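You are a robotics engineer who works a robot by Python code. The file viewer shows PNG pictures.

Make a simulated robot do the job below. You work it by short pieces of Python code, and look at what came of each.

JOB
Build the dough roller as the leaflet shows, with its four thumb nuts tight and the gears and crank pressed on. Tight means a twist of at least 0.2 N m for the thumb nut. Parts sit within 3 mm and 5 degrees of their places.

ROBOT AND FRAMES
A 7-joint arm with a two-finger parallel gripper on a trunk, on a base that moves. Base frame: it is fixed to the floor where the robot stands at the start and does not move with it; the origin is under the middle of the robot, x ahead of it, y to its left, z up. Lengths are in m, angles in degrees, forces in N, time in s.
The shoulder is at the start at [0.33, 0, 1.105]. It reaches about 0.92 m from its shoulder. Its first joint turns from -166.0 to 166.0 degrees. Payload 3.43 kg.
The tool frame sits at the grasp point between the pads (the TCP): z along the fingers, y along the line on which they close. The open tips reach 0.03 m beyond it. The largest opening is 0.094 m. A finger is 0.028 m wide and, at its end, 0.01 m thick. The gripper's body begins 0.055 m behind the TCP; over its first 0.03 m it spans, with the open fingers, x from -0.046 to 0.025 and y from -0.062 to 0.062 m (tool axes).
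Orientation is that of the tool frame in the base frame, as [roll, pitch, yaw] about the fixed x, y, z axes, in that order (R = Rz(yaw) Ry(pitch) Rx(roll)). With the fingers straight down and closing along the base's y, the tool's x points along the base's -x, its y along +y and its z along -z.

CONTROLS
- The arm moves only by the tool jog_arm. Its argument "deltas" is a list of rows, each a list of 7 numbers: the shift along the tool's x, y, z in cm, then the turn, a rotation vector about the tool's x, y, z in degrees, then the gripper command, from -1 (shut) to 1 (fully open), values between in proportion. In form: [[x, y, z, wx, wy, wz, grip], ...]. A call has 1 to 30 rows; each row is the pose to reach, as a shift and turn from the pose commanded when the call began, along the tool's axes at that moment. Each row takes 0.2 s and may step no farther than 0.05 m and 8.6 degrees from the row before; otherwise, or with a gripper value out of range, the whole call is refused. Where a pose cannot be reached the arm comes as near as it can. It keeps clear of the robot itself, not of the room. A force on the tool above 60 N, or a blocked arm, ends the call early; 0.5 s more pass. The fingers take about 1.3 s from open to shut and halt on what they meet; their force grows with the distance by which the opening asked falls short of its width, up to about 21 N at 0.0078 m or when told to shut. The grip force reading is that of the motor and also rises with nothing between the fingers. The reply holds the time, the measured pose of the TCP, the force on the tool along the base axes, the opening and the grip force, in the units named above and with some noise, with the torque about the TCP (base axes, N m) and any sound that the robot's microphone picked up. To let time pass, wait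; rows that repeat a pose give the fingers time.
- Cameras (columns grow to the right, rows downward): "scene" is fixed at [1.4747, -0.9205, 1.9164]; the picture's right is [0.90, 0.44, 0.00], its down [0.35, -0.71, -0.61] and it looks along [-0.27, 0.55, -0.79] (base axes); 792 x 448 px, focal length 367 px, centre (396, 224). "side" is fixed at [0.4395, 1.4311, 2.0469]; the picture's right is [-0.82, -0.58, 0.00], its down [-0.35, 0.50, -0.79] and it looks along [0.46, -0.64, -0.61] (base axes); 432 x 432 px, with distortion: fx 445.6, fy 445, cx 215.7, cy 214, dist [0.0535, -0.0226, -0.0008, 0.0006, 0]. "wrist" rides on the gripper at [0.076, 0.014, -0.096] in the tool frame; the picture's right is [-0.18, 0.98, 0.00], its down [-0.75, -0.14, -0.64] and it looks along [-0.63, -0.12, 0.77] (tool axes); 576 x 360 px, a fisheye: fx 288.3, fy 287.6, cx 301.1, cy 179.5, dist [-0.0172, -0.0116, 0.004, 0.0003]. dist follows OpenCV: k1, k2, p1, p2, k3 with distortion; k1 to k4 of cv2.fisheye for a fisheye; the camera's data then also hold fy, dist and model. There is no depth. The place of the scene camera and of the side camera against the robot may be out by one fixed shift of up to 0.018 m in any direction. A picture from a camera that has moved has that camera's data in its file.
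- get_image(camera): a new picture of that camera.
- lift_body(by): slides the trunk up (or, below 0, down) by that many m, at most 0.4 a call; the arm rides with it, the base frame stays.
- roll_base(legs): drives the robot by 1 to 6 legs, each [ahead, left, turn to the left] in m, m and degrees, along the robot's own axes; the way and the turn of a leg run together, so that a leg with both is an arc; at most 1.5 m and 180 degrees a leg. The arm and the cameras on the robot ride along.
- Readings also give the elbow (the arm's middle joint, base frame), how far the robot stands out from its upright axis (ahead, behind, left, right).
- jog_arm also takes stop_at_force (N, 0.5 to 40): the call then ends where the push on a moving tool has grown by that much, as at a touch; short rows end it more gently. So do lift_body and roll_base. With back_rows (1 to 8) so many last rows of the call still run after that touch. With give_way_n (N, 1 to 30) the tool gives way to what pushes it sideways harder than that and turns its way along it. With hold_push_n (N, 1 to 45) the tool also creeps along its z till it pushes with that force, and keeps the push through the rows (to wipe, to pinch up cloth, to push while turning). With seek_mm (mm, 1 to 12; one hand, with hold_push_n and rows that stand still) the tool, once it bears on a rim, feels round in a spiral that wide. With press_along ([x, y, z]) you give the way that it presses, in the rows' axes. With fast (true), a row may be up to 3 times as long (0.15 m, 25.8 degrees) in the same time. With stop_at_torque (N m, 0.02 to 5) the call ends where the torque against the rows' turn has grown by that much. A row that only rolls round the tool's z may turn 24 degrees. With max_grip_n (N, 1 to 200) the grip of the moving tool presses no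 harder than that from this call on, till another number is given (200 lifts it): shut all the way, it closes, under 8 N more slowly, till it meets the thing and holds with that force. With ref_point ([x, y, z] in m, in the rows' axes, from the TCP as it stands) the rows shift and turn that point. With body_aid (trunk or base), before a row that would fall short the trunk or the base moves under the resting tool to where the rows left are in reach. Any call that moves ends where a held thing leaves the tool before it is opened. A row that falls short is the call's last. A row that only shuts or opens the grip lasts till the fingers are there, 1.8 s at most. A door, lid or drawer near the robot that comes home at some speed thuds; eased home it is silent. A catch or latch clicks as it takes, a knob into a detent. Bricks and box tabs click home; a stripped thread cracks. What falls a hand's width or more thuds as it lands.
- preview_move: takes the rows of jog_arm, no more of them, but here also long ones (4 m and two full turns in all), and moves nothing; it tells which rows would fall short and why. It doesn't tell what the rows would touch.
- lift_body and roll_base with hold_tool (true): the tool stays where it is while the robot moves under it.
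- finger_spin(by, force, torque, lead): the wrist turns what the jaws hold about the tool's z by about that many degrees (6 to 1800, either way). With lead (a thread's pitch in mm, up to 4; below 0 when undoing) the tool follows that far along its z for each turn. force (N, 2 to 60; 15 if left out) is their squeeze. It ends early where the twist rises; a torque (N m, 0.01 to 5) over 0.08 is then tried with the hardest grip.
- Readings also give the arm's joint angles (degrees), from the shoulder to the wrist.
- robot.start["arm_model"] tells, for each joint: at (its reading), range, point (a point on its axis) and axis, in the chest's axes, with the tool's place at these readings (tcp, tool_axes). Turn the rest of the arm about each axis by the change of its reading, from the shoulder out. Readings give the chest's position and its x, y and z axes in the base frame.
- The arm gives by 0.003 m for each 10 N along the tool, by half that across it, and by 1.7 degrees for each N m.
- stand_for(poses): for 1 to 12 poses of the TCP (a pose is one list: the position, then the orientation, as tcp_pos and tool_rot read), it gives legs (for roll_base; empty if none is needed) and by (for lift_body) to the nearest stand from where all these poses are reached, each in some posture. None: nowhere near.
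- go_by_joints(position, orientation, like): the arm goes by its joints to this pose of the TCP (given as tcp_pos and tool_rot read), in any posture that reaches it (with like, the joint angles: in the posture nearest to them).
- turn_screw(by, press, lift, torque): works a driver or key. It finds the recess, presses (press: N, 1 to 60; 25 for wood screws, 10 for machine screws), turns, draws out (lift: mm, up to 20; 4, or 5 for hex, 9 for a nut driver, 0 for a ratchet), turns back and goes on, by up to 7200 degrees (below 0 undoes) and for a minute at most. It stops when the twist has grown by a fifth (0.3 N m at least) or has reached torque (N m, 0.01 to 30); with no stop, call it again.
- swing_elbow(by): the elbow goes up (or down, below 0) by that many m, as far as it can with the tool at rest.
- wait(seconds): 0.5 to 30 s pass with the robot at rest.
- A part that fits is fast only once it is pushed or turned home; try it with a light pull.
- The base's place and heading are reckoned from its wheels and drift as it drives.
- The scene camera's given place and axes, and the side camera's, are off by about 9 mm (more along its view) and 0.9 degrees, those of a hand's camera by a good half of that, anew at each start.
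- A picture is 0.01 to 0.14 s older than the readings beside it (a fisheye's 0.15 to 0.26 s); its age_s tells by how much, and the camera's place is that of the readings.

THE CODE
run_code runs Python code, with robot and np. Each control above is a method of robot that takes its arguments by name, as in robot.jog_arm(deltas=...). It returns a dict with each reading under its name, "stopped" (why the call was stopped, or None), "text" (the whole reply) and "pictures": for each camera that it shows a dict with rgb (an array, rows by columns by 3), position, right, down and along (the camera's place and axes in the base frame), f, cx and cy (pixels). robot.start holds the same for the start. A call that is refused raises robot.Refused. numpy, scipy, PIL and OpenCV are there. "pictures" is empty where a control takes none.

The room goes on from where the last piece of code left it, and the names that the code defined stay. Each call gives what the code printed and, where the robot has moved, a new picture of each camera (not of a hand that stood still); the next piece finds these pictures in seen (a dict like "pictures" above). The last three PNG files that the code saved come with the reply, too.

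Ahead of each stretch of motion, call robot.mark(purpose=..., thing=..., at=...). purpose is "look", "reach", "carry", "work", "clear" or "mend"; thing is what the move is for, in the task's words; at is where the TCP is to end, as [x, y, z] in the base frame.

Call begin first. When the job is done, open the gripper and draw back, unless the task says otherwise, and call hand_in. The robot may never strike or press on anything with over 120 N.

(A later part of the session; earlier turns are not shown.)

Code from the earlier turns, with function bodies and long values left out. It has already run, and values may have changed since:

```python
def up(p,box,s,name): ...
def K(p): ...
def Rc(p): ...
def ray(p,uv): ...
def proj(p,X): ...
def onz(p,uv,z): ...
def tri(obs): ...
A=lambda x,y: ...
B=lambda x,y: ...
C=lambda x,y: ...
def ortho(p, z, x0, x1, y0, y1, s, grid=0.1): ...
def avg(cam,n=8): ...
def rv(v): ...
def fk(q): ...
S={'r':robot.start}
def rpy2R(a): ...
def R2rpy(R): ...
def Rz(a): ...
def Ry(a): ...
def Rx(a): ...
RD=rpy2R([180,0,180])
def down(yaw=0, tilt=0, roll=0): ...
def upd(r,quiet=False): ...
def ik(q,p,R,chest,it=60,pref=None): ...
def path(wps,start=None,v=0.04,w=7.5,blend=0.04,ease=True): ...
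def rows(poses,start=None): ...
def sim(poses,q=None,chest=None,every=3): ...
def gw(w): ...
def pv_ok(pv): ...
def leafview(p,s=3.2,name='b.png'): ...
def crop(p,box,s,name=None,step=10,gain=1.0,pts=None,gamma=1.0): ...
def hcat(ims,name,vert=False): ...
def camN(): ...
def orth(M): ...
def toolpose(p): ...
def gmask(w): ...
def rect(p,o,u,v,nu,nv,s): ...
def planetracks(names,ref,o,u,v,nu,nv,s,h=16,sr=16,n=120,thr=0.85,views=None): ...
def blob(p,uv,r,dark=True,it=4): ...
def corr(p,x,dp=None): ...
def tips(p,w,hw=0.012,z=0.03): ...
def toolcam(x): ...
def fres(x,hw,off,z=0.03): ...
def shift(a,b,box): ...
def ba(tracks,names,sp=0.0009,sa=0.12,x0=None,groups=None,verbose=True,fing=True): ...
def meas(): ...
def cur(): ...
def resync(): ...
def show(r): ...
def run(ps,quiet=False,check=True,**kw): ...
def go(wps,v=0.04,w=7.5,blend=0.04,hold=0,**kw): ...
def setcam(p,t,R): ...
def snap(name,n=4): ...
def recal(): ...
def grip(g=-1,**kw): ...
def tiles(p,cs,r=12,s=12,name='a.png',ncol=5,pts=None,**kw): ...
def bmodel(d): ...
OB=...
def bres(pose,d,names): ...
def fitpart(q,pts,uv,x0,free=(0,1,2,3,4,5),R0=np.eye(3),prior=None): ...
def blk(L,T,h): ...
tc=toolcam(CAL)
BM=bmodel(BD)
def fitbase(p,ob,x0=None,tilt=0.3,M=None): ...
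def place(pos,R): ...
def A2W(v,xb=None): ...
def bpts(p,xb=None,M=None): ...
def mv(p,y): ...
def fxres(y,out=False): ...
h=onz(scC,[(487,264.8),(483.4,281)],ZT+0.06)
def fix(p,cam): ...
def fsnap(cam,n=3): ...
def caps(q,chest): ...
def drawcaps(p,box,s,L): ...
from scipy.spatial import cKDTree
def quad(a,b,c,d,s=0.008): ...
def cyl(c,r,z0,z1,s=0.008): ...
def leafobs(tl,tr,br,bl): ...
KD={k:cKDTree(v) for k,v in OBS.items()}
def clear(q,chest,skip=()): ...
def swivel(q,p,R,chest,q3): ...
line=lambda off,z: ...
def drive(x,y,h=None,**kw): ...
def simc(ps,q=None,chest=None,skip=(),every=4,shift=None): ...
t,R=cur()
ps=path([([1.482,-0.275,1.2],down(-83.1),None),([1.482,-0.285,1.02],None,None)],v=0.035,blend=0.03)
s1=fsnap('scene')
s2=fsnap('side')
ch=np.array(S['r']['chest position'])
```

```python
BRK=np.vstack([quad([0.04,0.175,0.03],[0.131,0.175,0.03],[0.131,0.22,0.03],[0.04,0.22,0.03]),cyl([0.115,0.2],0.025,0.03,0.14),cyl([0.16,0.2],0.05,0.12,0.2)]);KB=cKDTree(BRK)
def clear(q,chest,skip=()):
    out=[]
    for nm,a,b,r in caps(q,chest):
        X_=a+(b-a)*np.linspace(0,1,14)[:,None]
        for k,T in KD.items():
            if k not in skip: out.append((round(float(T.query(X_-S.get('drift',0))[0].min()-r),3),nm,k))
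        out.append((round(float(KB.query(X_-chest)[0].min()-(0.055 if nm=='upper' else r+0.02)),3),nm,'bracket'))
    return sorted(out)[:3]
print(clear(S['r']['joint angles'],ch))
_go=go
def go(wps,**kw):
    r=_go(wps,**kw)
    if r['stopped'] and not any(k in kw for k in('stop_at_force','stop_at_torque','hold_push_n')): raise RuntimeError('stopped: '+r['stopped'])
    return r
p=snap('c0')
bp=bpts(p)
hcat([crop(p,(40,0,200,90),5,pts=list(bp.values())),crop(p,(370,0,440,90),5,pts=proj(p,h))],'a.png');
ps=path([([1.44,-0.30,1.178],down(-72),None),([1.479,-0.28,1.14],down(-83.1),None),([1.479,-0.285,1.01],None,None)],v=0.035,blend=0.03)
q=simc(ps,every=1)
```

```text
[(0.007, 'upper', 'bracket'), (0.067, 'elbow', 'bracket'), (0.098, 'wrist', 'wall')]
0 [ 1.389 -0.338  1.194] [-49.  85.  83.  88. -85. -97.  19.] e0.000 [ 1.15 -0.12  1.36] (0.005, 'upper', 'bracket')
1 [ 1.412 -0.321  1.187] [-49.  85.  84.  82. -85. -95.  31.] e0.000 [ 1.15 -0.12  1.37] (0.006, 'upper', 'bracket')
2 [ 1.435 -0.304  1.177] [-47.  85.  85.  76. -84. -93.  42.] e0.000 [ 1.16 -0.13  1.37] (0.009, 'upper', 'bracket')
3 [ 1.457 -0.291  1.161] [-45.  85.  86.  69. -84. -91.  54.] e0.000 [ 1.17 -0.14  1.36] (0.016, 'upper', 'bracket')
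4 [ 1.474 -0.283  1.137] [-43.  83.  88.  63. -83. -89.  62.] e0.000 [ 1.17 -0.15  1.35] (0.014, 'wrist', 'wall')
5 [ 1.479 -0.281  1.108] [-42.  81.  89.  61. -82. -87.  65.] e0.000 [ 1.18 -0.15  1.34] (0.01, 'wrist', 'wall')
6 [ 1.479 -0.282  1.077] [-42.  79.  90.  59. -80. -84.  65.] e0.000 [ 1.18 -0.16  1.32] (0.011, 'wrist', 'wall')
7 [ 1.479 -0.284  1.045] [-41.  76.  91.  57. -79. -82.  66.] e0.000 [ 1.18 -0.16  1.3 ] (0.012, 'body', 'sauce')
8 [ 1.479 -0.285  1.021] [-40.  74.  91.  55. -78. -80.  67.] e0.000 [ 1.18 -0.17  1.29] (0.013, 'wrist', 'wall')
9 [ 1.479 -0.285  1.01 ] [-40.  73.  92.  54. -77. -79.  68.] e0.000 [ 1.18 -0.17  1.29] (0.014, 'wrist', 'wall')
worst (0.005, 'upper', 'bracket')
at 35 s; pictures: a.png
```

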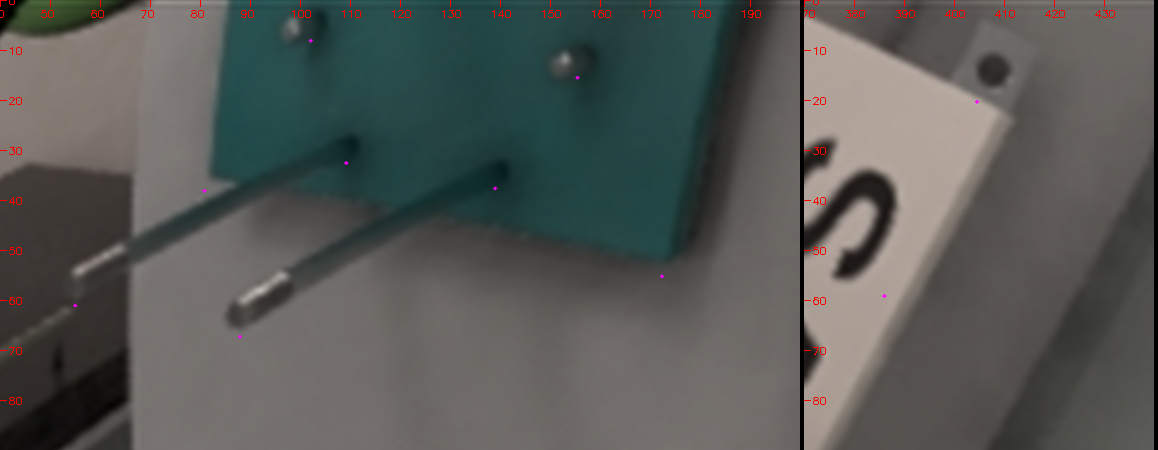

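```python
S['asm0']=S['asm'].copy()
h1=onz(p,(407.6,14),0.926); print(h1,h[0])
xb,_=fitbase(p,dict(tipfr=(87.6,63),footfr=(139.6,34.3),footnr=(109.7,29),cornr=(82,35.4),corfr=(173.5,52.3),pinfr=(156,12.3)))
tgt=np.array([1.4803,-0.2919])+(h1-h[0])[:2]; print(tgt)
S['drift']=np.r_[(h1-h[0])[:2],0]
r=go([([1.44,-0.297,1.177],down(-72),None),([tgt[0]-0.001,tgt[1]+0.008,1.14],down(-83.1),None),([tgt[0],tgt[1],1.0],None,None)],v=0.032,blend=0.03,hold=2)
p=snap('b2h',6)
crop(p,(230,10,390,200),5,'a.png');
```

```text
[ 1.4766 -0.2528  0.926 ] [ 1.4768 -0.2625  0.928 ]
base [ 1.1079 -0.3579  0.8806  0.1653 -0.046   5.1701] rms 0.26 max 0.48
[ 1.4801 -0.2822]
t=38.2 tcp [ 1.4807 -0.283   1.    ] rot [-179.8, 0.0, 97.1] F [0.0, -0.2, -0.3] T [-0.01, -0.03, -0.01] w 0.0402 gf 0.0 | stop: None
   q [-39.7, 71.6, 88.8, 52.4, -74.5, -80.0, 68.7] elbow [1.1743, -0.1799, 1.2724] base [0.5471, -0.3704, -0.2] chest z 1.3886
   >> mean force: [0.12, 0.02, -0.12]
   >> stops so far: 1
   meas-cmd mm [ 0.1 -0.3  0.2] deg [0.03 0.2  0.23]
at 38 s; pictures: scene, wrist, side, a.png
```

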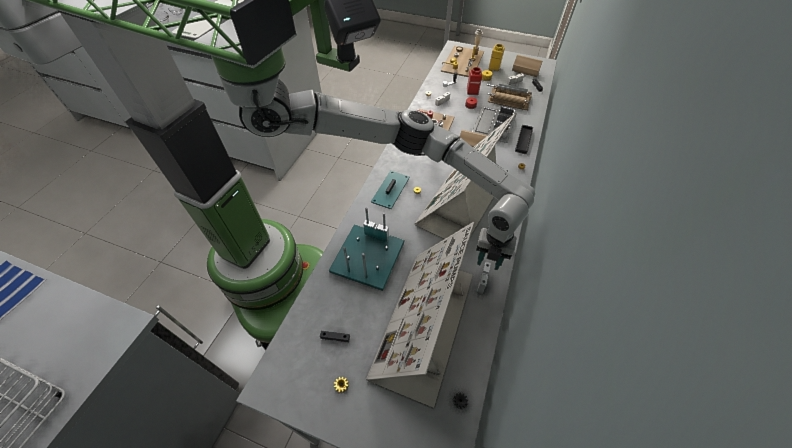

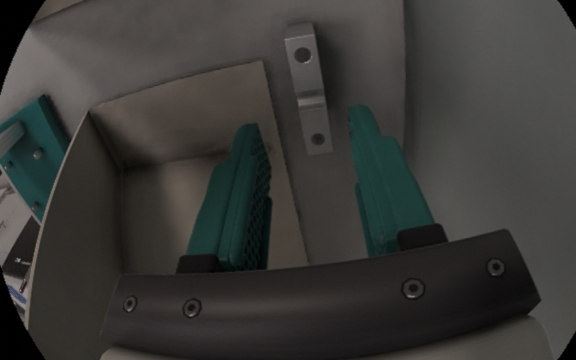

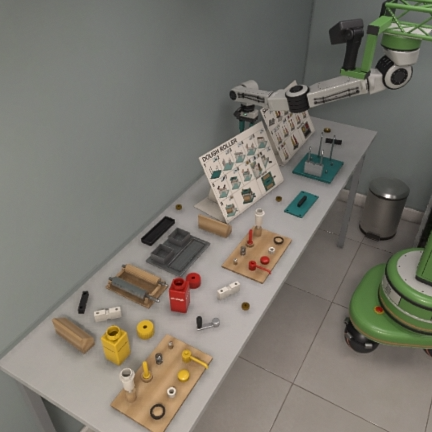

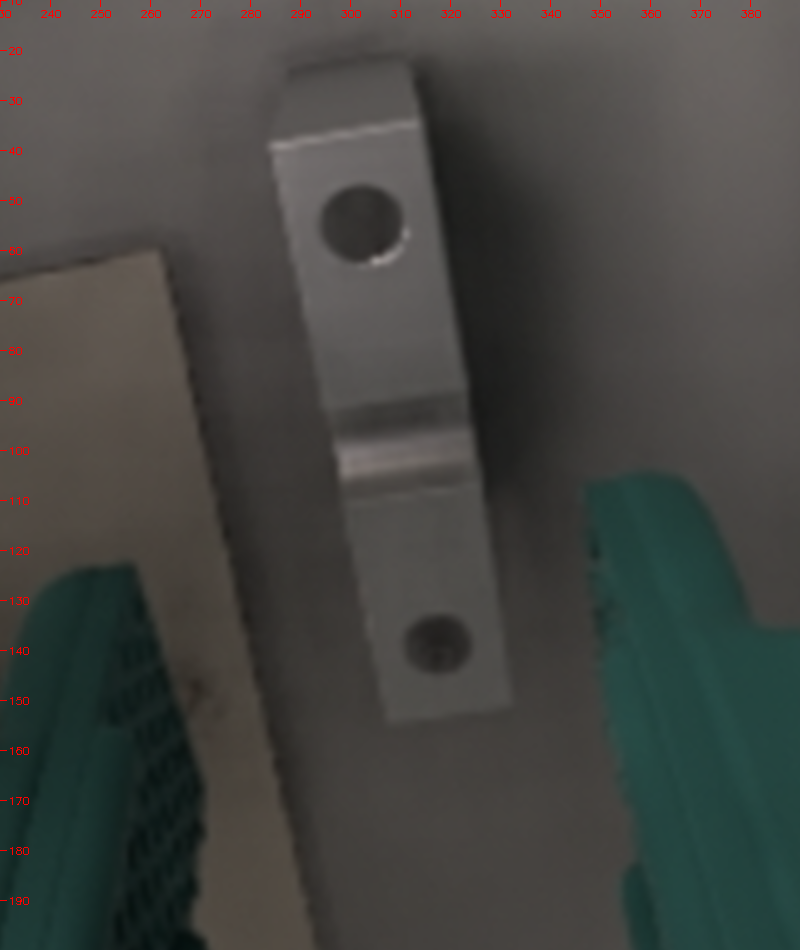

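```python
def blk2(h,L=0.0415,T=0.009): return dict(hn=(-.03,0,0),hf=(.03,0,0),nr=(-L,-T,0),nl=(-L,T,0),fr=(L,-T,0),fl=(L,T,0),bnr=(-L,-T,-h),bnl=(-L,T,-h))
def fitd(q,M,ob,x0,R0=np.eye(3),prior=(1,1,1,.3,.3,100)):
    xx,R,e=fitpart(q,[M[k] for k in ob],list(ob.values()),x0,R0=R0,prior=prior); print('fit',xx,'rms %.2f'%np.std(e[:-6]),e[:-6].round(1)); return xx,R
ob=dict(hn=(302.3,54.5),hf=(317.5,138.7),nr=(283.7,38.6),nl=(314.3,34),fr=(307.5,154.8),fl=(332.7,151),bnr=(287.3,24.8),bnl=(312,21.3))
xx,R=fitd(p,blk2(0.0605),ob,[1.48,-0.282,0.926,0,0,-83])
g2=xx[:3]+[0,0,0.021]; Rg=down(xx[5])
ps=path([(g2+[0,0,0.1],None,None),([1.472,-0.235,1.165],down(-45),None),([1.42,-0.222,1.18],down(0),None),([1.27,-0.225,1.17],down(5),None),([1.125,-0.375,1.125],down(5.1),None),([1.112,-0.438,1.11],down(5.1),None)],start=(g2,Rg,-1),v=0.035,blend=0.04)
q=simc(ps,every=2)
def partclear(ps,pts,skip=('table',)):
    w=(9,)
    for i,(t,R,g) in enumerate(ps):
        X_=t+np.array(pts)@R.T-S.get('drift',0)
        for k,T in KD.items():
            if k not in skip: w=min(w,(round(float(T.query(X_)[0].min()),3),k,i))
    return w
def box(x,y,z0,z1): return np.array([(a,b,c) for a in np.linspace(-x,x,7) for b in np.linspace(-y,y,5) for c in np.linspace(z0,z1,5)])
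print(partclear(ps[:-3],np.vstack([box(.042,.009,.02,.082),box(.014,.025,-.05,.03)])))
```

```text
fit [  1.4839  -0.2835   0.9219  -0.1789  -0.6588 -83.8632] rms 0.35 [ 0.2 -0.   0.1  0.3 -0.1  0.4  0.2 -0.1 -0.2 -0.2 -0.1 -0.   0.6 -0.1 -0.9 -0.4]
0 [ 1.484 -0.283  0.962] [-37.  69.  89.  46. -74. -76.  73.] e0.000 [ 1.18 -0.19  1.26] (0.014, 'wrist', 'wall')
2 [ 1.483 -0.282  1.031] [-40.  74.  87.  54. -75. -83.  68.] e0.000 [ 1.18 -0.17  1.29] (0.011, 'wrist', 'wall')
4 [ 1.48  -0.268  1.081] [-43.  77.  86.  58. -77. -87.  56.] e0.000 [ 1.17 -0.15  1.31] (0.012, 'wrist', 'wall')
6 [ 1.476 -0.25   1.128] [-45.  81.  84.  61. -79. -91.  42.] e0.000 [ 1.16 -0.14  1.33] (0.015, 'wrist', 'wall')
8 [ 1.464 -0.236  1.16 ] [-48.  83.  83.  64. -81. -93.  25.] e0.000 [ 1.15 -0.12  1.35] (0.012, 'upper', 'bracket')
10 [ 1.451 -0.23   1.171] [-50.  84.  83.  67. -82. -94.  11.] e0.000 [ 1.14 -0.11  1.36] (0.004, 'upper', 'bracket')
12 [ 1.434 -0.226  1.175] [-53.  85.  84.  72. -83. -94.  -5.] e0.000 [ 1.13 -0.1   1.36] (-0.002, 'upper', 'bracket')
14 [ 1.407 -0.223  1.178] [-58.  85.  85.  79. -84. -94. -19.] e0.000 [ 1.11 -0.08  1.36] (-0.008, 'upper', 'bracket')
16 [ 1.339 -0.224  1.175] [-67.  85.  86.  94. -85. -94. -30.] e0.000 [ 1.06 -0.05  1.36] (-0.01, 'upper', 'bracket')
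18 [ 1.274 -0.232  1.169] [-74.  85.  89. 108. -86. -93. -38.] e0.000 [ 1.02 -0.03  1.36] (-0.01, 'upper', 'bracket')
20 [ 1.223 -0.273  1.156] [-76.  85.  92. 120. -85. -91. -49.] e0.000 [ 1.01 -0.02  1.36] (-0.009, 'upper', 'bracket')
22 [ 1.176 -0.322  1.141] [-73.  85.  95. 130. -83. -89. -62.] e0.000 [ 1.02 -0.03  1.35] (-0.007, 'upper', 'bracket')
24 [ 1.133 -0.371  1.127] [-67.  84.  99. 138. -80. -89. -77.] e0.000 [ 1.06 -0.05  1.35] (-0.002, 'upper', 'bracket')
26 [ 1.114 -0.426  1.113] [-54.  82. 101. 140. -77. -89. -92.] e0.000 [ 1.12 -0.1   1.33] (0.012, 'upper', 'bracket')
27 [ 1.112 -0.438  1.11 ] [-52.  82. 101. 140. -76. -89. -94.] e0.000 [ 1.14 -0.11  1.33] (0.015, 'upper', 'bracket')
worst (-0.01, 'upper', 'bracket')
(0.029, 'dough', 16)
at 38 s; pictures: none, as the robot has not moved
```

```python
ps=path([([1.0153,0.084,1.02],None,None),([1.06,-0.10,1.115],down(12),None),([1.095,-0.215,1.125],down(5.5),None)],blend=0.06,start=(np.array([1.0153,0.084,0.945]),down(23.9),-1))
q=np.array([-101.7, 63.9, 111.3, 110.7, -57.8, -81.3, -40.5])
for p_,R_,g_ in ps: q,*_=ik(q,p_,R_,np.array([0.7478,-0.1193,1.392]),it=4)
print(q.round(),'real [-45.2, 74.8, 90.1, 119.0, -76.5, -97.0, -78.7]')
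wp2=[(g2+[0,0,0.1],None,None),([1.476,-0.24,1.125],down(-50),None),([1.44,-0.222,1.13],down(0),None),([1.27,-0.225,1.13],down(5),None),([1.12,-0.375,1.125],down(5.1),None)]
ps=path(wp2,start=(g2,Rg,-1),v=0.035,blend=0.04)
q=simc(ps,every=3)
print(partclear(ps,np.vstack([box(.042,.009,.02,.082),box(.014,.025,-.05,.03),box(.03,.062,-.085,-.055)]),skip=('table','wall')))
```

```text
[-45.  80.  93. 119. -79. -92. -80.] real [-45.2, 74.8, 90.1, 119.0, -76.5, -97.0, -78.7]
0 [ 1.484 -0.283  0.962] [-37.  69.  89.  46. -74. -76.  73.] e0.000 [ 1.18 -0.19  1.25] (0.014, 'wrist', 'wall')
3 [ 1.482 -0.276  1.053] [-41.  75.  87.  56. -76. -85.  63.] e0.000 [ 1.17 -0.16  1.3 ] (0.011, 'wrist', 'wall')
6 [ 1.477 -0.25   1.105] [-45.  79.  85.  59. -78. -89.  43.] e0.000 [ 1.16 -0.14  1.32] (0.015, 'wrist', 'wall')
9 [ 1.465 -0.235  1.125] [-48.  81.  84.  63. -79. -91.  21.] e0.000 [ 1.15 -0.13  1.33] (0.021, 'upper', 'bracket')
12 [ 1.449 -0.227  1.129] [-51.  81.  85.  67. -79. -91.  -1.] e0.000 [ 1.14 -0.11  1.33] (0.015, 'upper', 'bracket')
15 [ 1.402 -0.223  1.13 ] [-58.  81.  86.  79. -80. -92. -22.] e0.000 [ 1.1  -0.08  1.33] (0.009, 'upper', 'bracket')
18 [ 1.3   -0.225  1.13 ] [-72.  81.  90. 102. -81. -92. -34.] e0.000 [ 1.03 -0.04  1.33] (0.005, 'upper', 'bracket')
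21 [ 1.219 -0.276  1.128] [-76.  82.  94. 121. -81. -91. -50.] e0.000 [ 1.   -0.03  1.33] (0.002, 'upper', 'bracket')
24 [ 1.146 -0.349  1.126] [-71.  82.  97. 136. -80. -90. -70.] e0.000 [ 1.03 -0.04  1.34] (0.003, 'upper', 'bracket')
26 [ 1.12  -0.375  1.125] [-67.  83.  99. 141. -79. -90. -80.] e0.000 [ 1.06 -0.05  1.34] (0.002, 'upper', 'bracket')
worst (0.002, 'upper', 'bracket')
(0.012, 'sauce', 4)
at 38 s; pictures: none, as the robot has not moved
```

```python
S['asm']=xb.copy(); S['vb']=1
go([(g2,Rg,None)],v=0.025); grip(-1)
robot.mark(purpose='carry',thing='second side block',at=[1.113,-0.438,0.962])
tip=A2W([0,-0.08,0.1355])
go([(g2+[0,0.006,0.15],None,None),([1.476,-0.235,1.13],down(-50),None),([1.44,-0.222,1.13],down(0),None),([1.27,-0.225,1.13],down(5),None),(tip+[0.01,0.03,0.107],down(5.1),None),(tip+[-0.001,0,0.1],down(5.1),None)],v=0.035,blend=0.035,hold=2)
p=snap('a4',6)
crop(p,(230,0,530,220),5,'a.png',step=20,pts=list(bpts(p).values()));
```

```text
t=39.3 tcp [ 1.4839 -0.2839  0.943 ] rot [-180.0, -0.1, 96.2] F [-0.6, -0.5, 0.8] T [0.02, -0.01, 0.03] w 0.0402 gf 0.1 | stop: None
   q [-35.9, 67.2, 89.3, 43.5, -73.2, -74.2, 73.8] elbow [1.1806, -0.2023, 1.2523] base [0.5471, -0.3704, -0.2] chest z 1.3924
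   >> stops so far: 1
   meas-cmd mm [-0.1 -0.9  0.3] deg [0.18 0.   0.07]
t=40.3 tcp [ 1.4841 -0.2839  0.9429] rot [-180.0, -0.1, 96.2] F [0.3, -0.1, -0.7] T [-0.02, -0.02, -0.02] w 0.0178 gf 21.6 | stop: None
   q [-35.8, 67.2, 89.3, 43.4, -73.2, -74.1, 73.8] elbow [1.1792, -0.2026, 1.248] base [0.5471, -0.3704, -0.2] chest z 1.3924
   >> mean force: [0.11, 0.2, 0.25]
   >> stops so far: 1
   meas-cmd mm [ 0.1 -0.9  0.2] deg [ 0.17 -0.01  0.07]
t=44.0 tcp [ 1.4384 -0.2242  1.1302] rot [180.0, -0.4, 172.7] F [0.4, -0.6, -1.8] T [-0.01, -0.04, -0.01] w 0.0178 gf 20.1 | stop: None
   q [-52.7, 78.7, 82.7, 70.0, -76.9, -93.2, -9.1] elbow [1.1323, -0.1059, 1.3267] base [0.5471, -0.3704, -0.2] chest z 1.3941
   >> stops so far: 1
   meas-cmd mm [-0.1 -0.5 -0.2] deg [ 0.07  0.39 -0.09]
t=47.3 tcp [ 1.1129 -0.4394  1.1187] rot [-179.8, -0.1, -174.9] F [0.3, 0.6, -1.8] T [-0.02, 0.01, -0.01] w 0.0178 gf 21.3 | stop: None
   q [-53.0, 76.0, 97.0, 140.1, -75.7, -96.0, -92.4] elbow [1.1257, -0.1085, 1.2955] base [0.5471, -0.3704, -0.2] chest z 1.3896
   >> mean force: [0.01, -0.2, -1.87]
   >> stops so far: 1
   meas-cmd mm [-1.  -1.2  3.1] deg [-0.24  0.04 -0.01]
at 47 s; pictures: scene, wrist, side, a.png
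```

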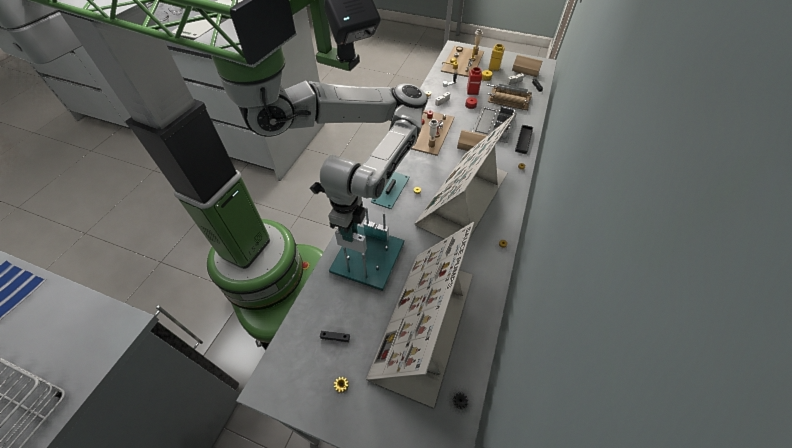

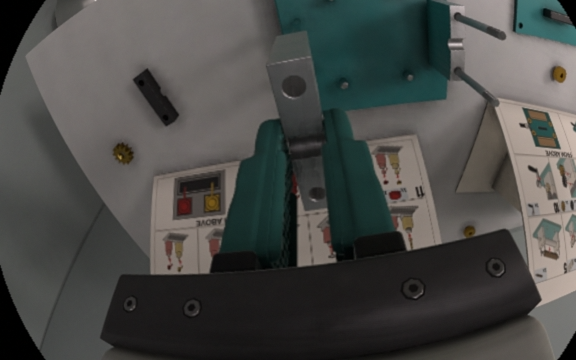

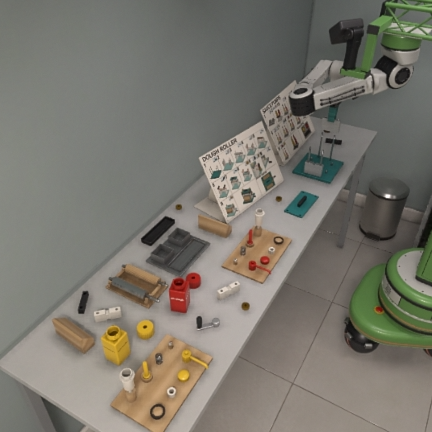

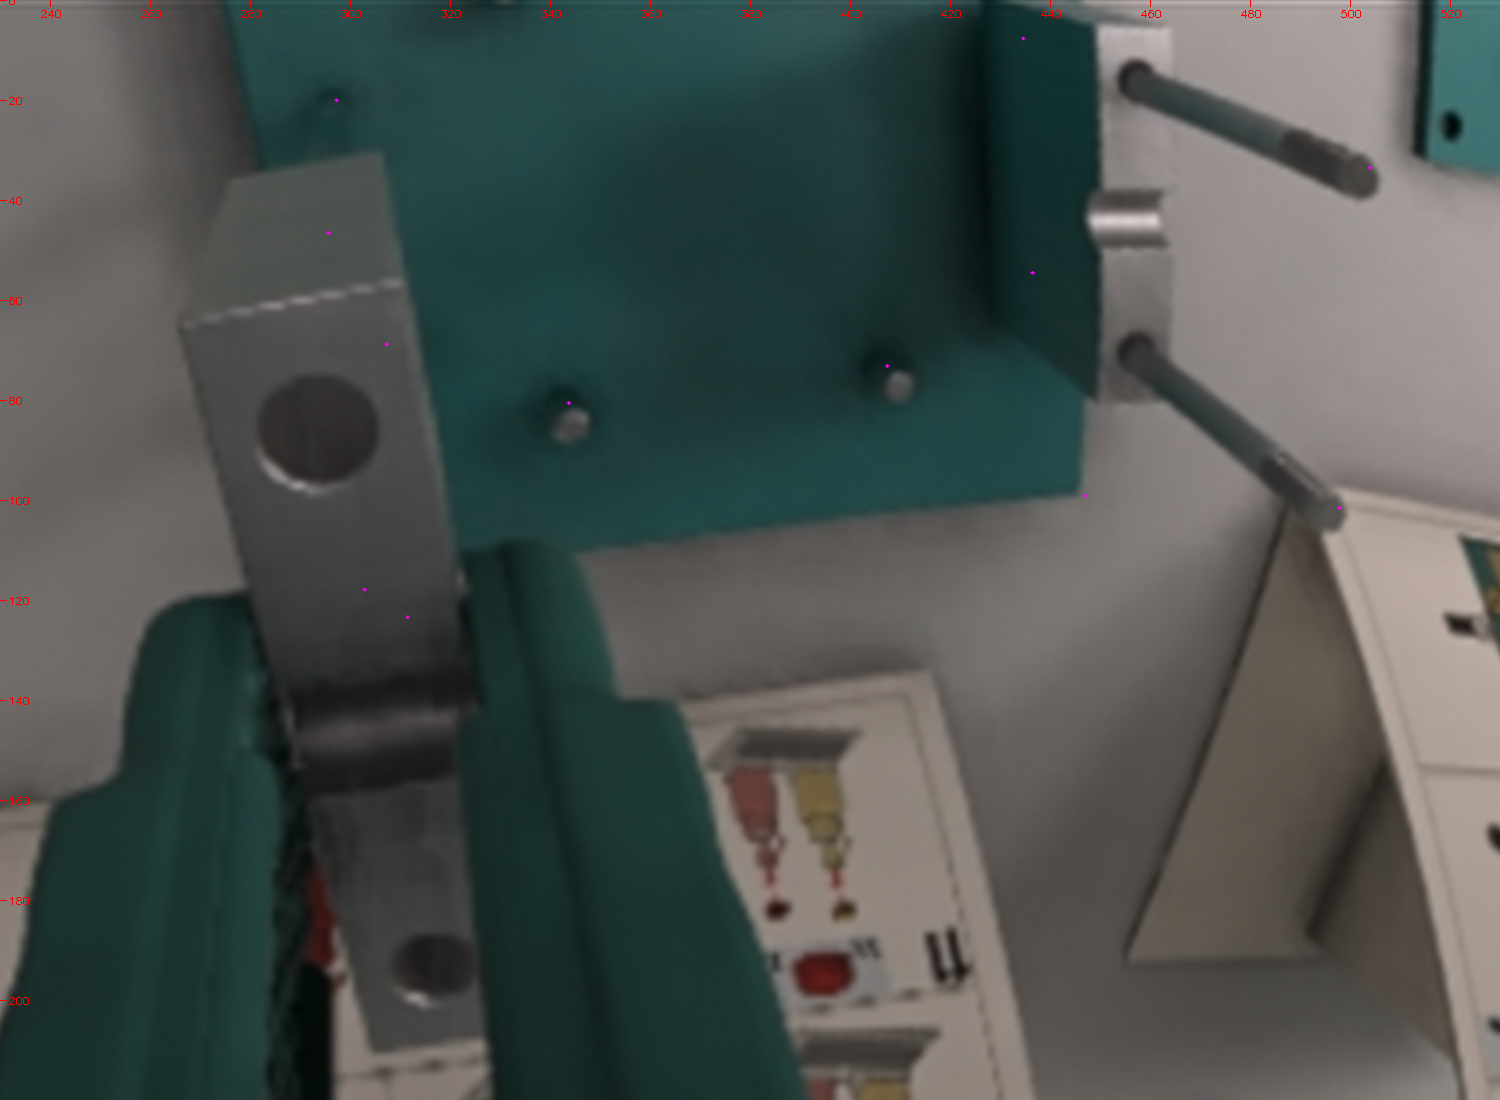

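```python
tiles(p,[(502,35),(496,102),(446,98),(408,75),(343,82),(296,21),(457,16),(457,70),(271,36),(306,31),(267,64),(310,57),(293,86),(317,194),(305,210)],r=13,gamma=.7);
```

```text
at 47 s; pictures: a.png
```

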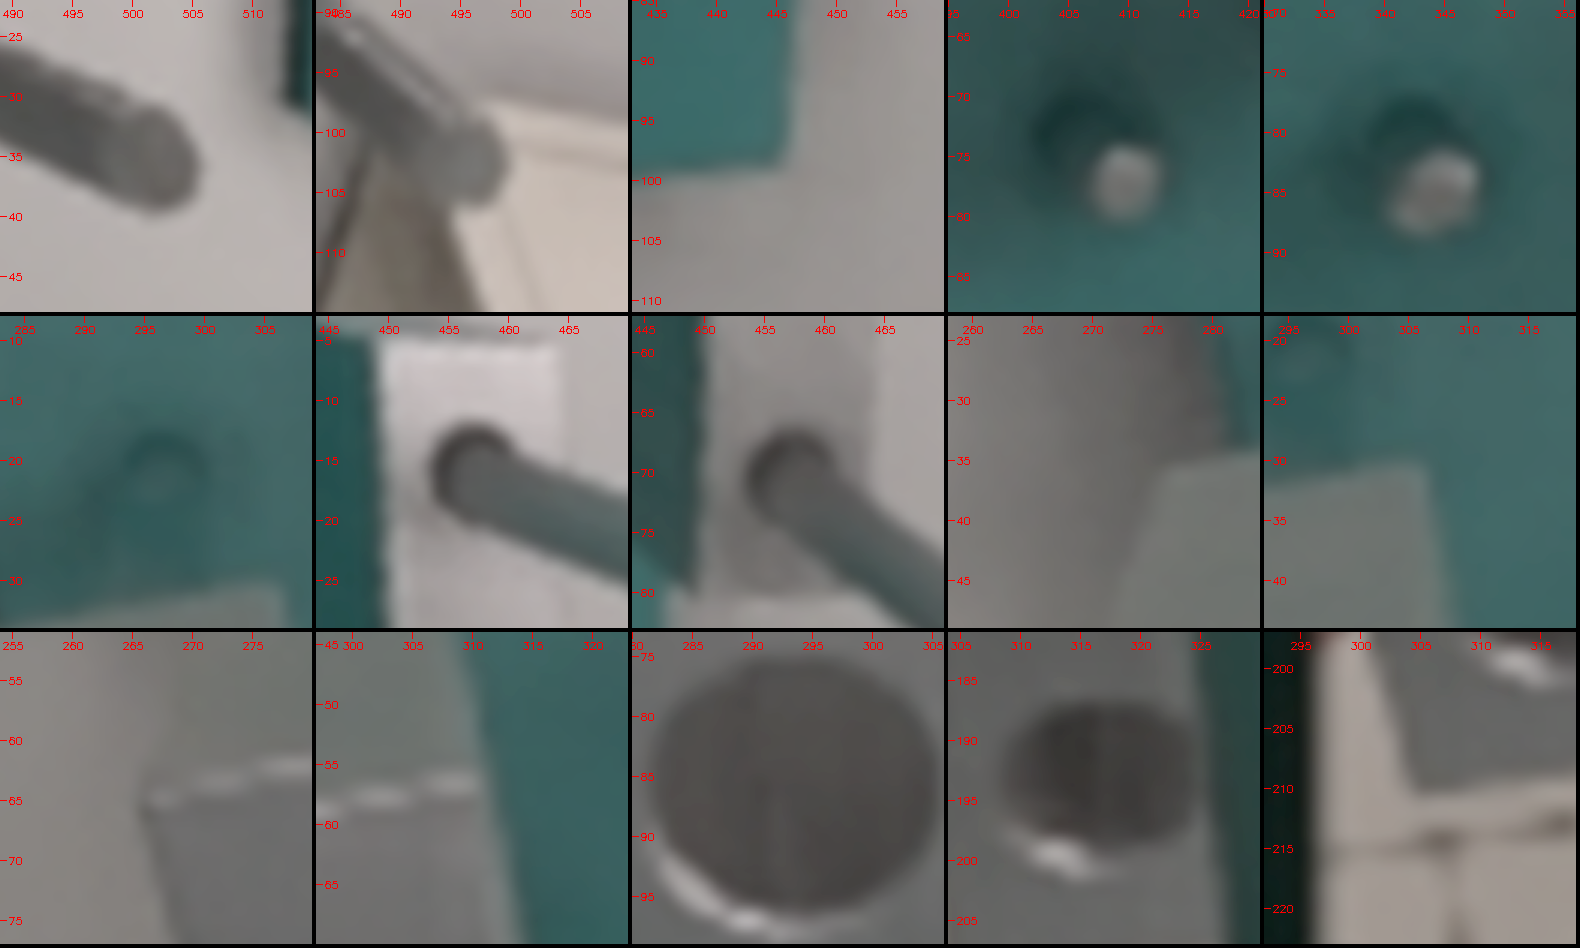

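```python
for k,sx,sy in(('nl',-1,1),('fl',1,1),('nr',-1,-1),('fr',1,-1)): BM['h1'+k]=np.array([sx*.03,sy*.08,0.0605])
OB['a4']=dict(tipnl=(502,35.3),tipfl=(495.5,102.5),corfl=(445.9,98.8),pinfl=(406.6,73.2),pinfr=(342.5,80.7),footnr=(296.6,20.8),h1nl=(457.1,16),h1fl=(457.1,70.2))
xb,_=fitbase(p,OB['a4']); S['asm']=xb
xx,Rh=fitd(tc,blk2(0.0605),dict(hn=(293.5,86),hf=(316.6,193),nr=(265.6,65),nl=(310.8,56.3),fr=(304.3,210.8),bnr=(275.8,35.6),bnl=(306.3,30.2)),[0,0,0.021,0,0,0],R0=RD,prior=(1,1,1,.5,.5,2))
S['held']=(xx[:3]+Rh@[0,0,-0.0605],Rh)
def thread(sy,zseat,fast=0.02,eng=0.02,f1=6,f2=5,over=0.004,x=0,yaw=0):
    xb=S['asm']; tip=A2W([x,sy,0.1355]); foot=A2W([x,sy,zseat]); Rp=Rz(xb[5]+yaw)
    t1,Rt=place(tip+[0,0,0.004],Rp); t2,_=place(foot*0.5+0.5*np.r_[tip[:2],foot[2]],Rp); print('entry',t1,'seat',t2,'now',cur()[0],R2rpy(Rt))
    go([(t1,Rt,None)],v=0.012,quiet=True)
    r=go([(t1-[0,0,eng],Rt,None)],v=0.005,stop_at_force=f1)
    if r['stopped']: return False
    if t1[2]-eng>t2[2]+0.016: go([(t2+[0,0,0.01],Rt,None)],v=fast,quiet=True)
    r=go([(t2-[0,0,over],Rt,None)],v=0.004,stop_at_force=f2); print('above seat mm',(cur()[0][2]-t2[2])*1000)
    return True
S['vb']=0
ok=thread(-0.08,0)
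p=snap('a5',3)
```

```text
base [ 1.1087 -0.359   0.879   0.1294  0.4665  5.4029] rms 0.38 max 0.72
fit [ 0.0004  0.0002  0.0214  0.204   0.2632 -0.0173] rms 0.22 [ 0.2  0.3  0.3  0.2 -0.1 -0.2 -0.2 -0.2 -0.3 -0.3  0.1  0.3 -0.1 -0.2]
entry [ 1.1177 -0.4391  1.1001] seat [ 1.1172 -0.439   0.9606] now [ 1.114  -0.438   1.1159] [ 179.7959    0.2632 -174.6148]
t=49.7 tcp [ 1.1169 -0.4407  1.0797] rot [179.6, 0.1, -174.5] F [-0.6, -0.2, -1.9] T [-0.02, 0.07, 0.05] w 0.0178 gf 20.8 | stop: None
   >> stops so far: 1
   meas-cmd mm [-0.6 -1.6  0.4] deg [0.15 0.11 0.13]
t=52.6 tcp [ 1.118  -0.4406  0.9666] rot [179.5, 0.3, -174.9] F [0.4, 3.2, -2.6] T [-0.02, -0.01, -0.14] w 0.0178 gf 20.5 | stop: stopped in row 3: the force on the tool changed by as much as was asked; the commanded pose now lies on the row's line, as far along as the tool got
   >> stops so far: 1
   >> stopped in row 3: the force on the tool changed by as much as was asked; the commanded pose now lies on the row's line, as far along as the tool got
   meas-cmd mm [ 0.7 -1.4 10.5] deg [ 0.25  0.03 -0.2 ]
   (resynced)
above seat mm 6.474066338797768
at 53 s; pictures: scene, wrist, side
```

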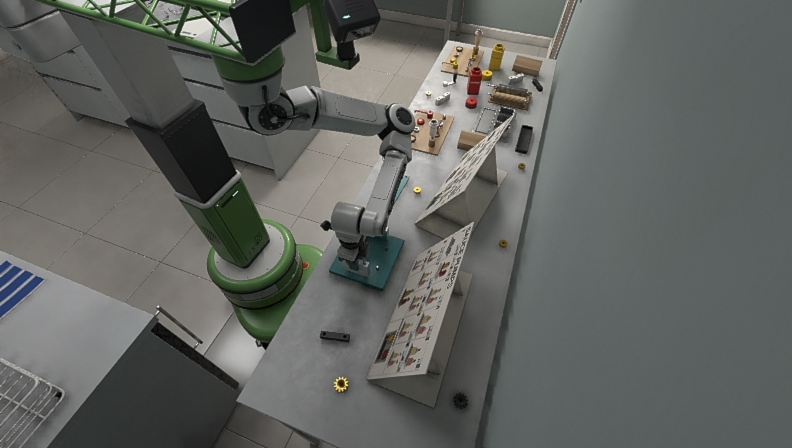

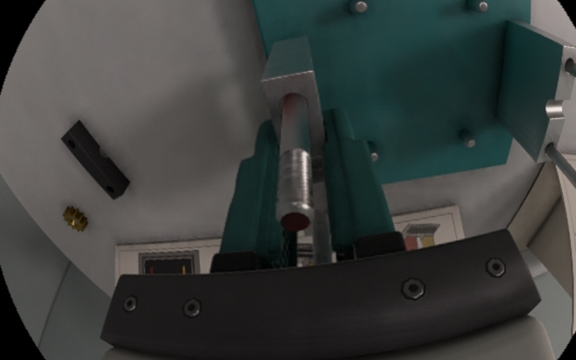

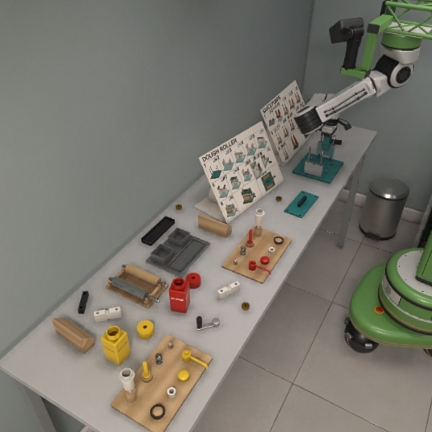

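```python
hcat([crop(p,(240,20,400,240),5,gamma=.7,pts=list(bpts(p).values())),crop(p,(440,0,576,180),5,gamma=.7,pts=list(bpts(p).values()))],'a.png');
crop(fsnap('scene'),(320,215,410,295),9,'b.png');
```

```text
at 53 s; pictures: a.png, b.png
```

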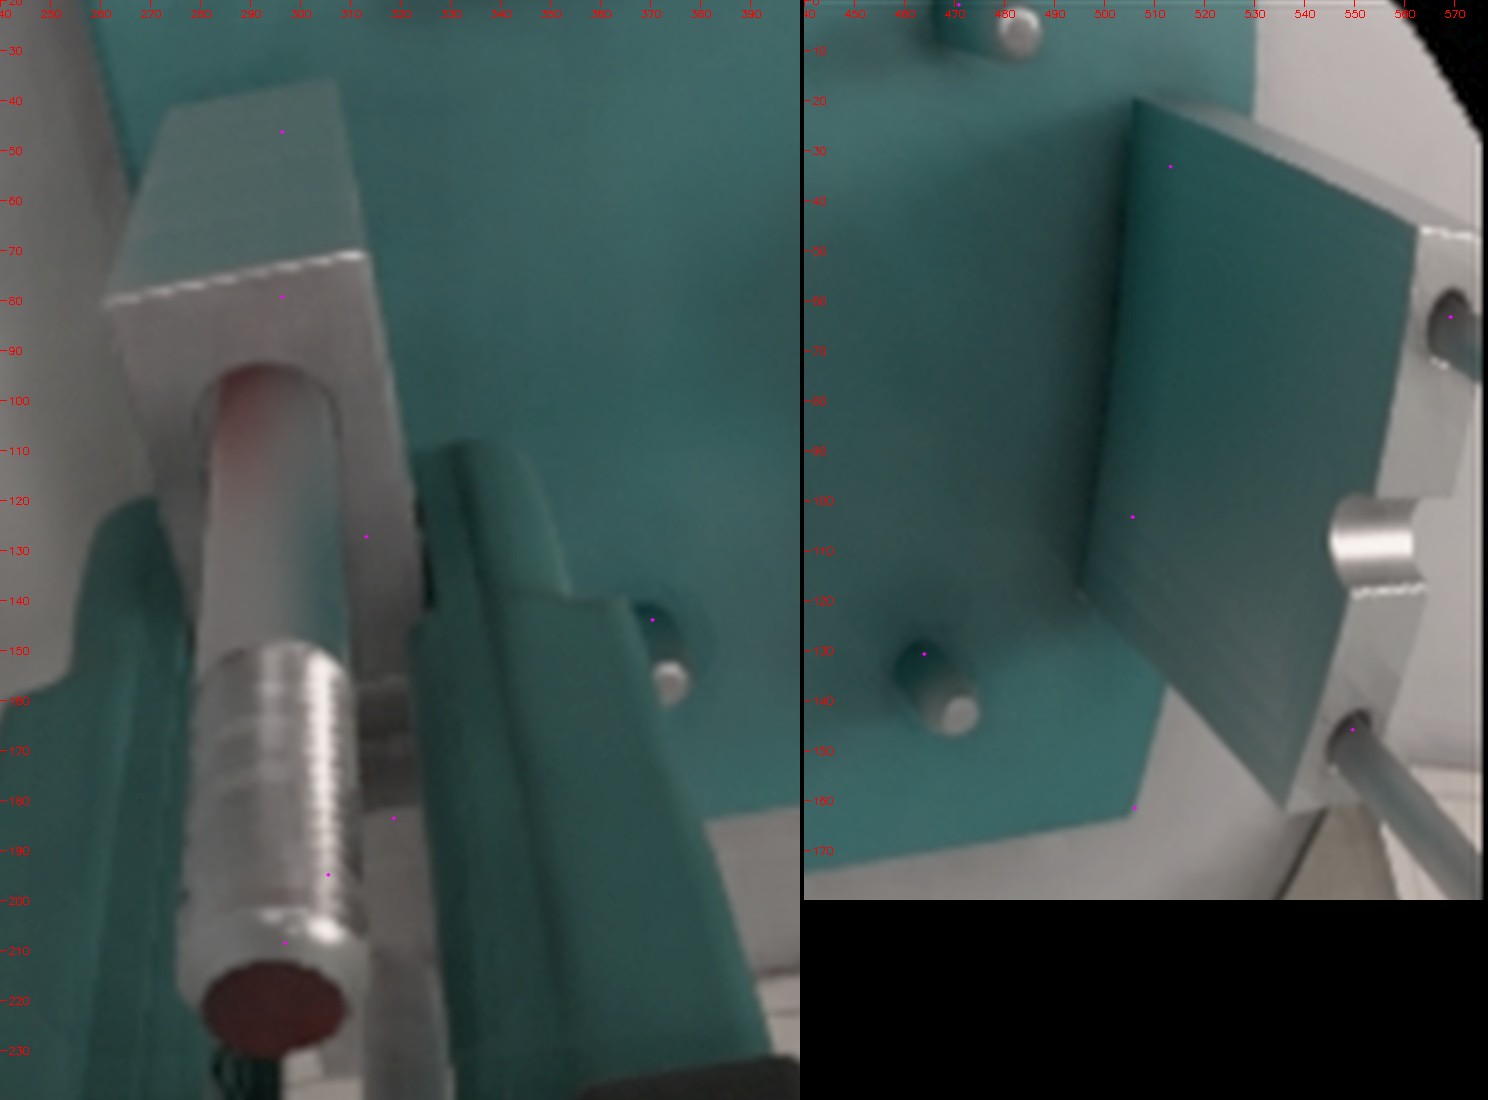

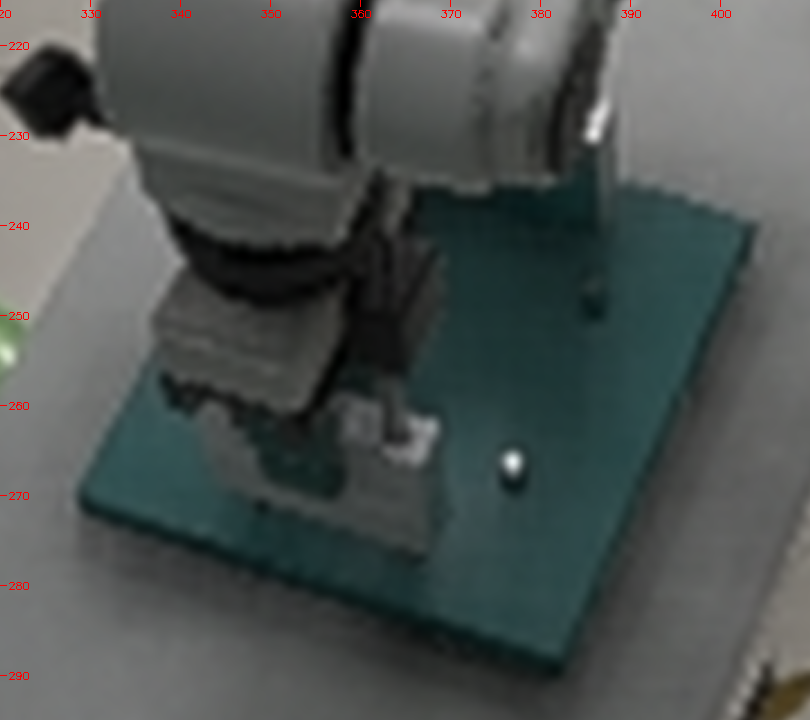

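```python
xx,Rh=fitd(tc,blk2(0.0605),dict(hn=(293.3,105.5),nr=(260.3,80.5),nl=(313.7,70.3),bnr=(273.8,41.5),bnl=(307,35.5)),[0,0,0.01,0,0,0],R0=RD,prior=(1,1,1,1,1,1))
t,R=cur()
go([(t+[0,0.0008,-0.005],Rz(-0.2)@R,None)],v=0.003,stop_at_force=6)
robot.mark(purpose='clear',thing='second side block',at=list(t+[0,0,0.11]))
grip(gw(0.05))
p=snap('a6',3)
xx,R=fitd(p,blk2(0.0605),dict(hn=(293.3,105.5),nr=(260.3,80.5),nl=(313.7,70.3),bnr=(273.8,41.5),bnl=(307,35.5)),[1.11,-0.44,0.94,0,0,5])
crop(p,(230,0,576,240),4,'a.png',step=20,gamma=.7,pts=list(bpts(p).values()));
```

```text
fit [0.0005 0.0002 0.0024 0.2787 0.4889 0.3261] rms 0.21 [ 0.1 -0.2 -0.  -0.1 -0.1  0.2 -0.4  0.2  0.4 -0.1]
t=53.5 tcp [ 1.1187 -0.44    0.9614] rot [179.8, 0.2, -174.7] F [-0.8, 1.8, -1.5] T [0.03, 0.02, -0.05] w 0.0178 gf 20.6 | stop: None
   >> stops so far: 1
   meas-cmd mm [ 0.6 -1.   0. ] deg [-0.28  0.05  0.31]
t=54.7 tcp [ 1.1189 -0.4398  0.9611] rot [179.8, 0.2, -174.7] F [-0.5, 0.1, 0.7] T [0.01, 0.0, 0.01] w 0.0499 gf 0.1 | stop: None
   >> mean force: [-0.37, 0.21, -0.67]
   >> stops so far: 1
   meas-cmd mm [ 0.8 -0.8 -0.3] deg [-0.28  0.04  0.32]
fit [ 1.1173 -0.4394  0.9598  0.1362  0.1945  4.5999] rms 0.21 [ 0.1 -0.1 -0.  -0.1 -0.   0.2 -0.4  0.2  0.4 -0.1]
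at 55 s; pictures: scene, wrist, side, a.png
```

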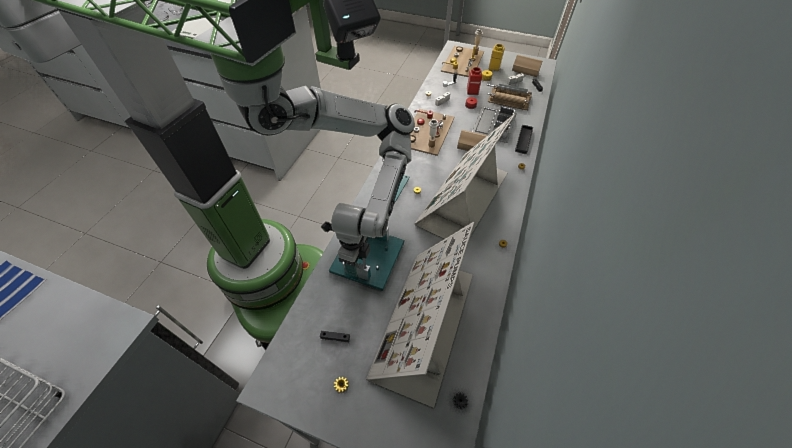

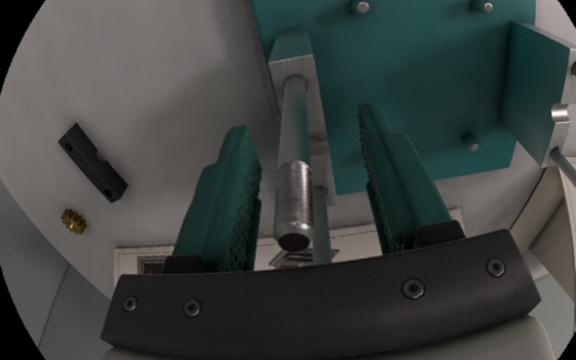

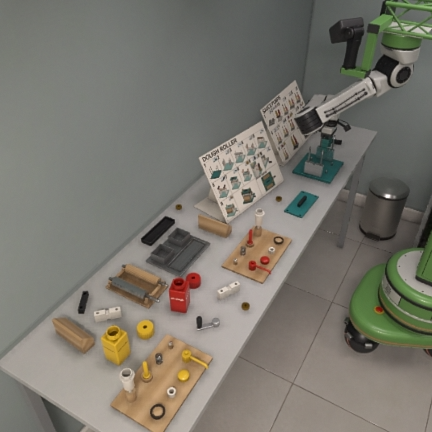

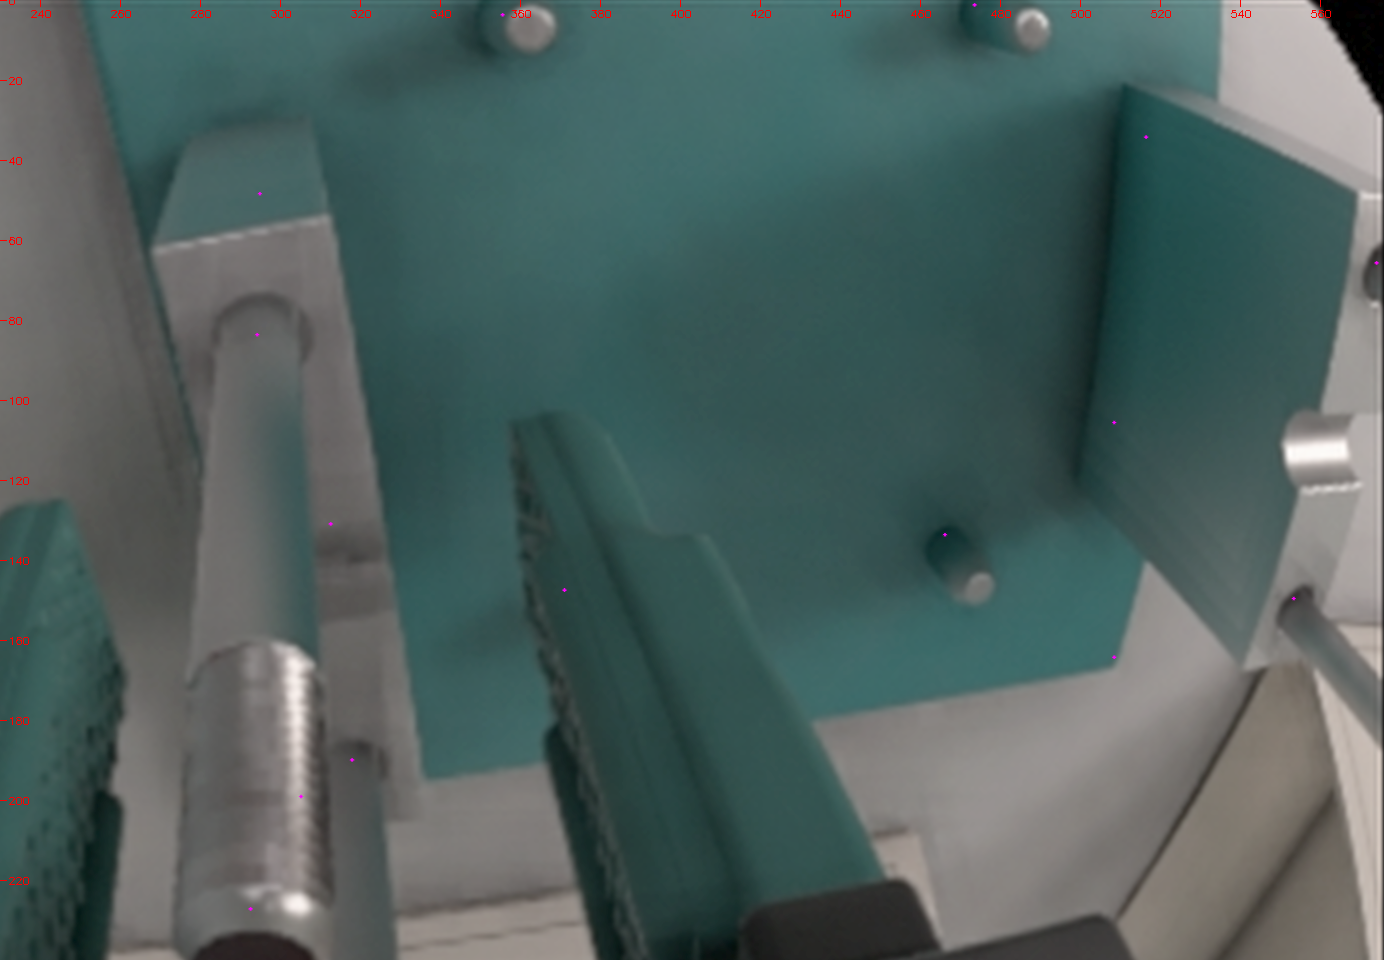

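```python
t,R=cur()
robot.mark(purpose='reach',thing='steel roller',at=[1.29,0.748,0.915])
go([(t+[0,0,0.115],None,None),([1.15,-0.30,1.10],down(5.5),gw(0.052))],v=0.04,blend=0.025)
drive(0.48,0.47)
S['vb']=1
ps=path([([1.27,0.73,1.07],down(6),None),([1.29,0.748,1.01],down(6),None)],blend=0.04); simc(ps)
run(ps+ps[-1:]*2)
p=snap('r1h',6)
crop(p,(190,0,420,200),5,'a.png');
```

```text
t=57.1 tcp [ 1.1497 -0.299   1.099 ] rot [-179.7, -0.3, -174.4] F [0.0, -0.2, 0.9] T [0.02, 0.01, -0.02] w 0.0519 gf 0.0 | stop: None
   >> stops so far: 1
   meas-cmd mm [-0.5  0.8 -0.8] deg [-0.35  0.29  0.12]
t=62.8 tcp [1.0773 0.5454 1.0984] rot [-179.8, -0.3, -174.6] F [0.0, 0.0, -0.3] T [-0.02, -0.02, 0.0] w 0.0519 gf 0.0 | stop: None
   >> stops so far: 1
0 [1.093 0.559 1.097] [-81.  82. 103. 129. -76. -85. -55.] e0.000 [0.9  0.83 1.34] (0.003, 'upper', 'bracket')
4 [1.203 0.666 1.08 ] [-78.  83. 101. 101. -81. -81. -30.] e0.000 [0.92 0.82 1.34] (0.001, 'upper', 'bracket')
8 [1.286 0.744 1.022] [-69.  77. 100.  72. -81. -77. -11.] e0.000 [0.97 0.8  1.31] (0.02, 'upper', 'bracket')
9 [1.29  0.748 1.01 ] [-69.  76. 100.  69. -80. -76.  -9.] e0.000 [0.97 0.79 1.3 ] (0.024, 'upper', 'bracket')
worst (0.0, 'upper', 'bracket')
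t=65.3 tcp [1.29   0.7491 1.0101] rot [-179.6, -0.1, -174.1] F [-0.4, -0.5, 0.0] T [0.02, -0.03, 0.02] w 0.0519 gf 0.0 | stop: None
   q [-69.1, 75.7, 99.0, 68.9, -79.9, -76.7, -8.4] elbow [0.9752, 0.7943, 1.2991] base [0.4783, 0.4764, -0.6] chest z 1.3947
   >> mean force: [0.32, -0.14, -0.38]
   >> stops so far: 1
   meas-cmd mm [-0.   1.   0.3] deg [-0.41  0.05 -0.04]
at 65 s; pictures: scene, wrist, side, a.png
```

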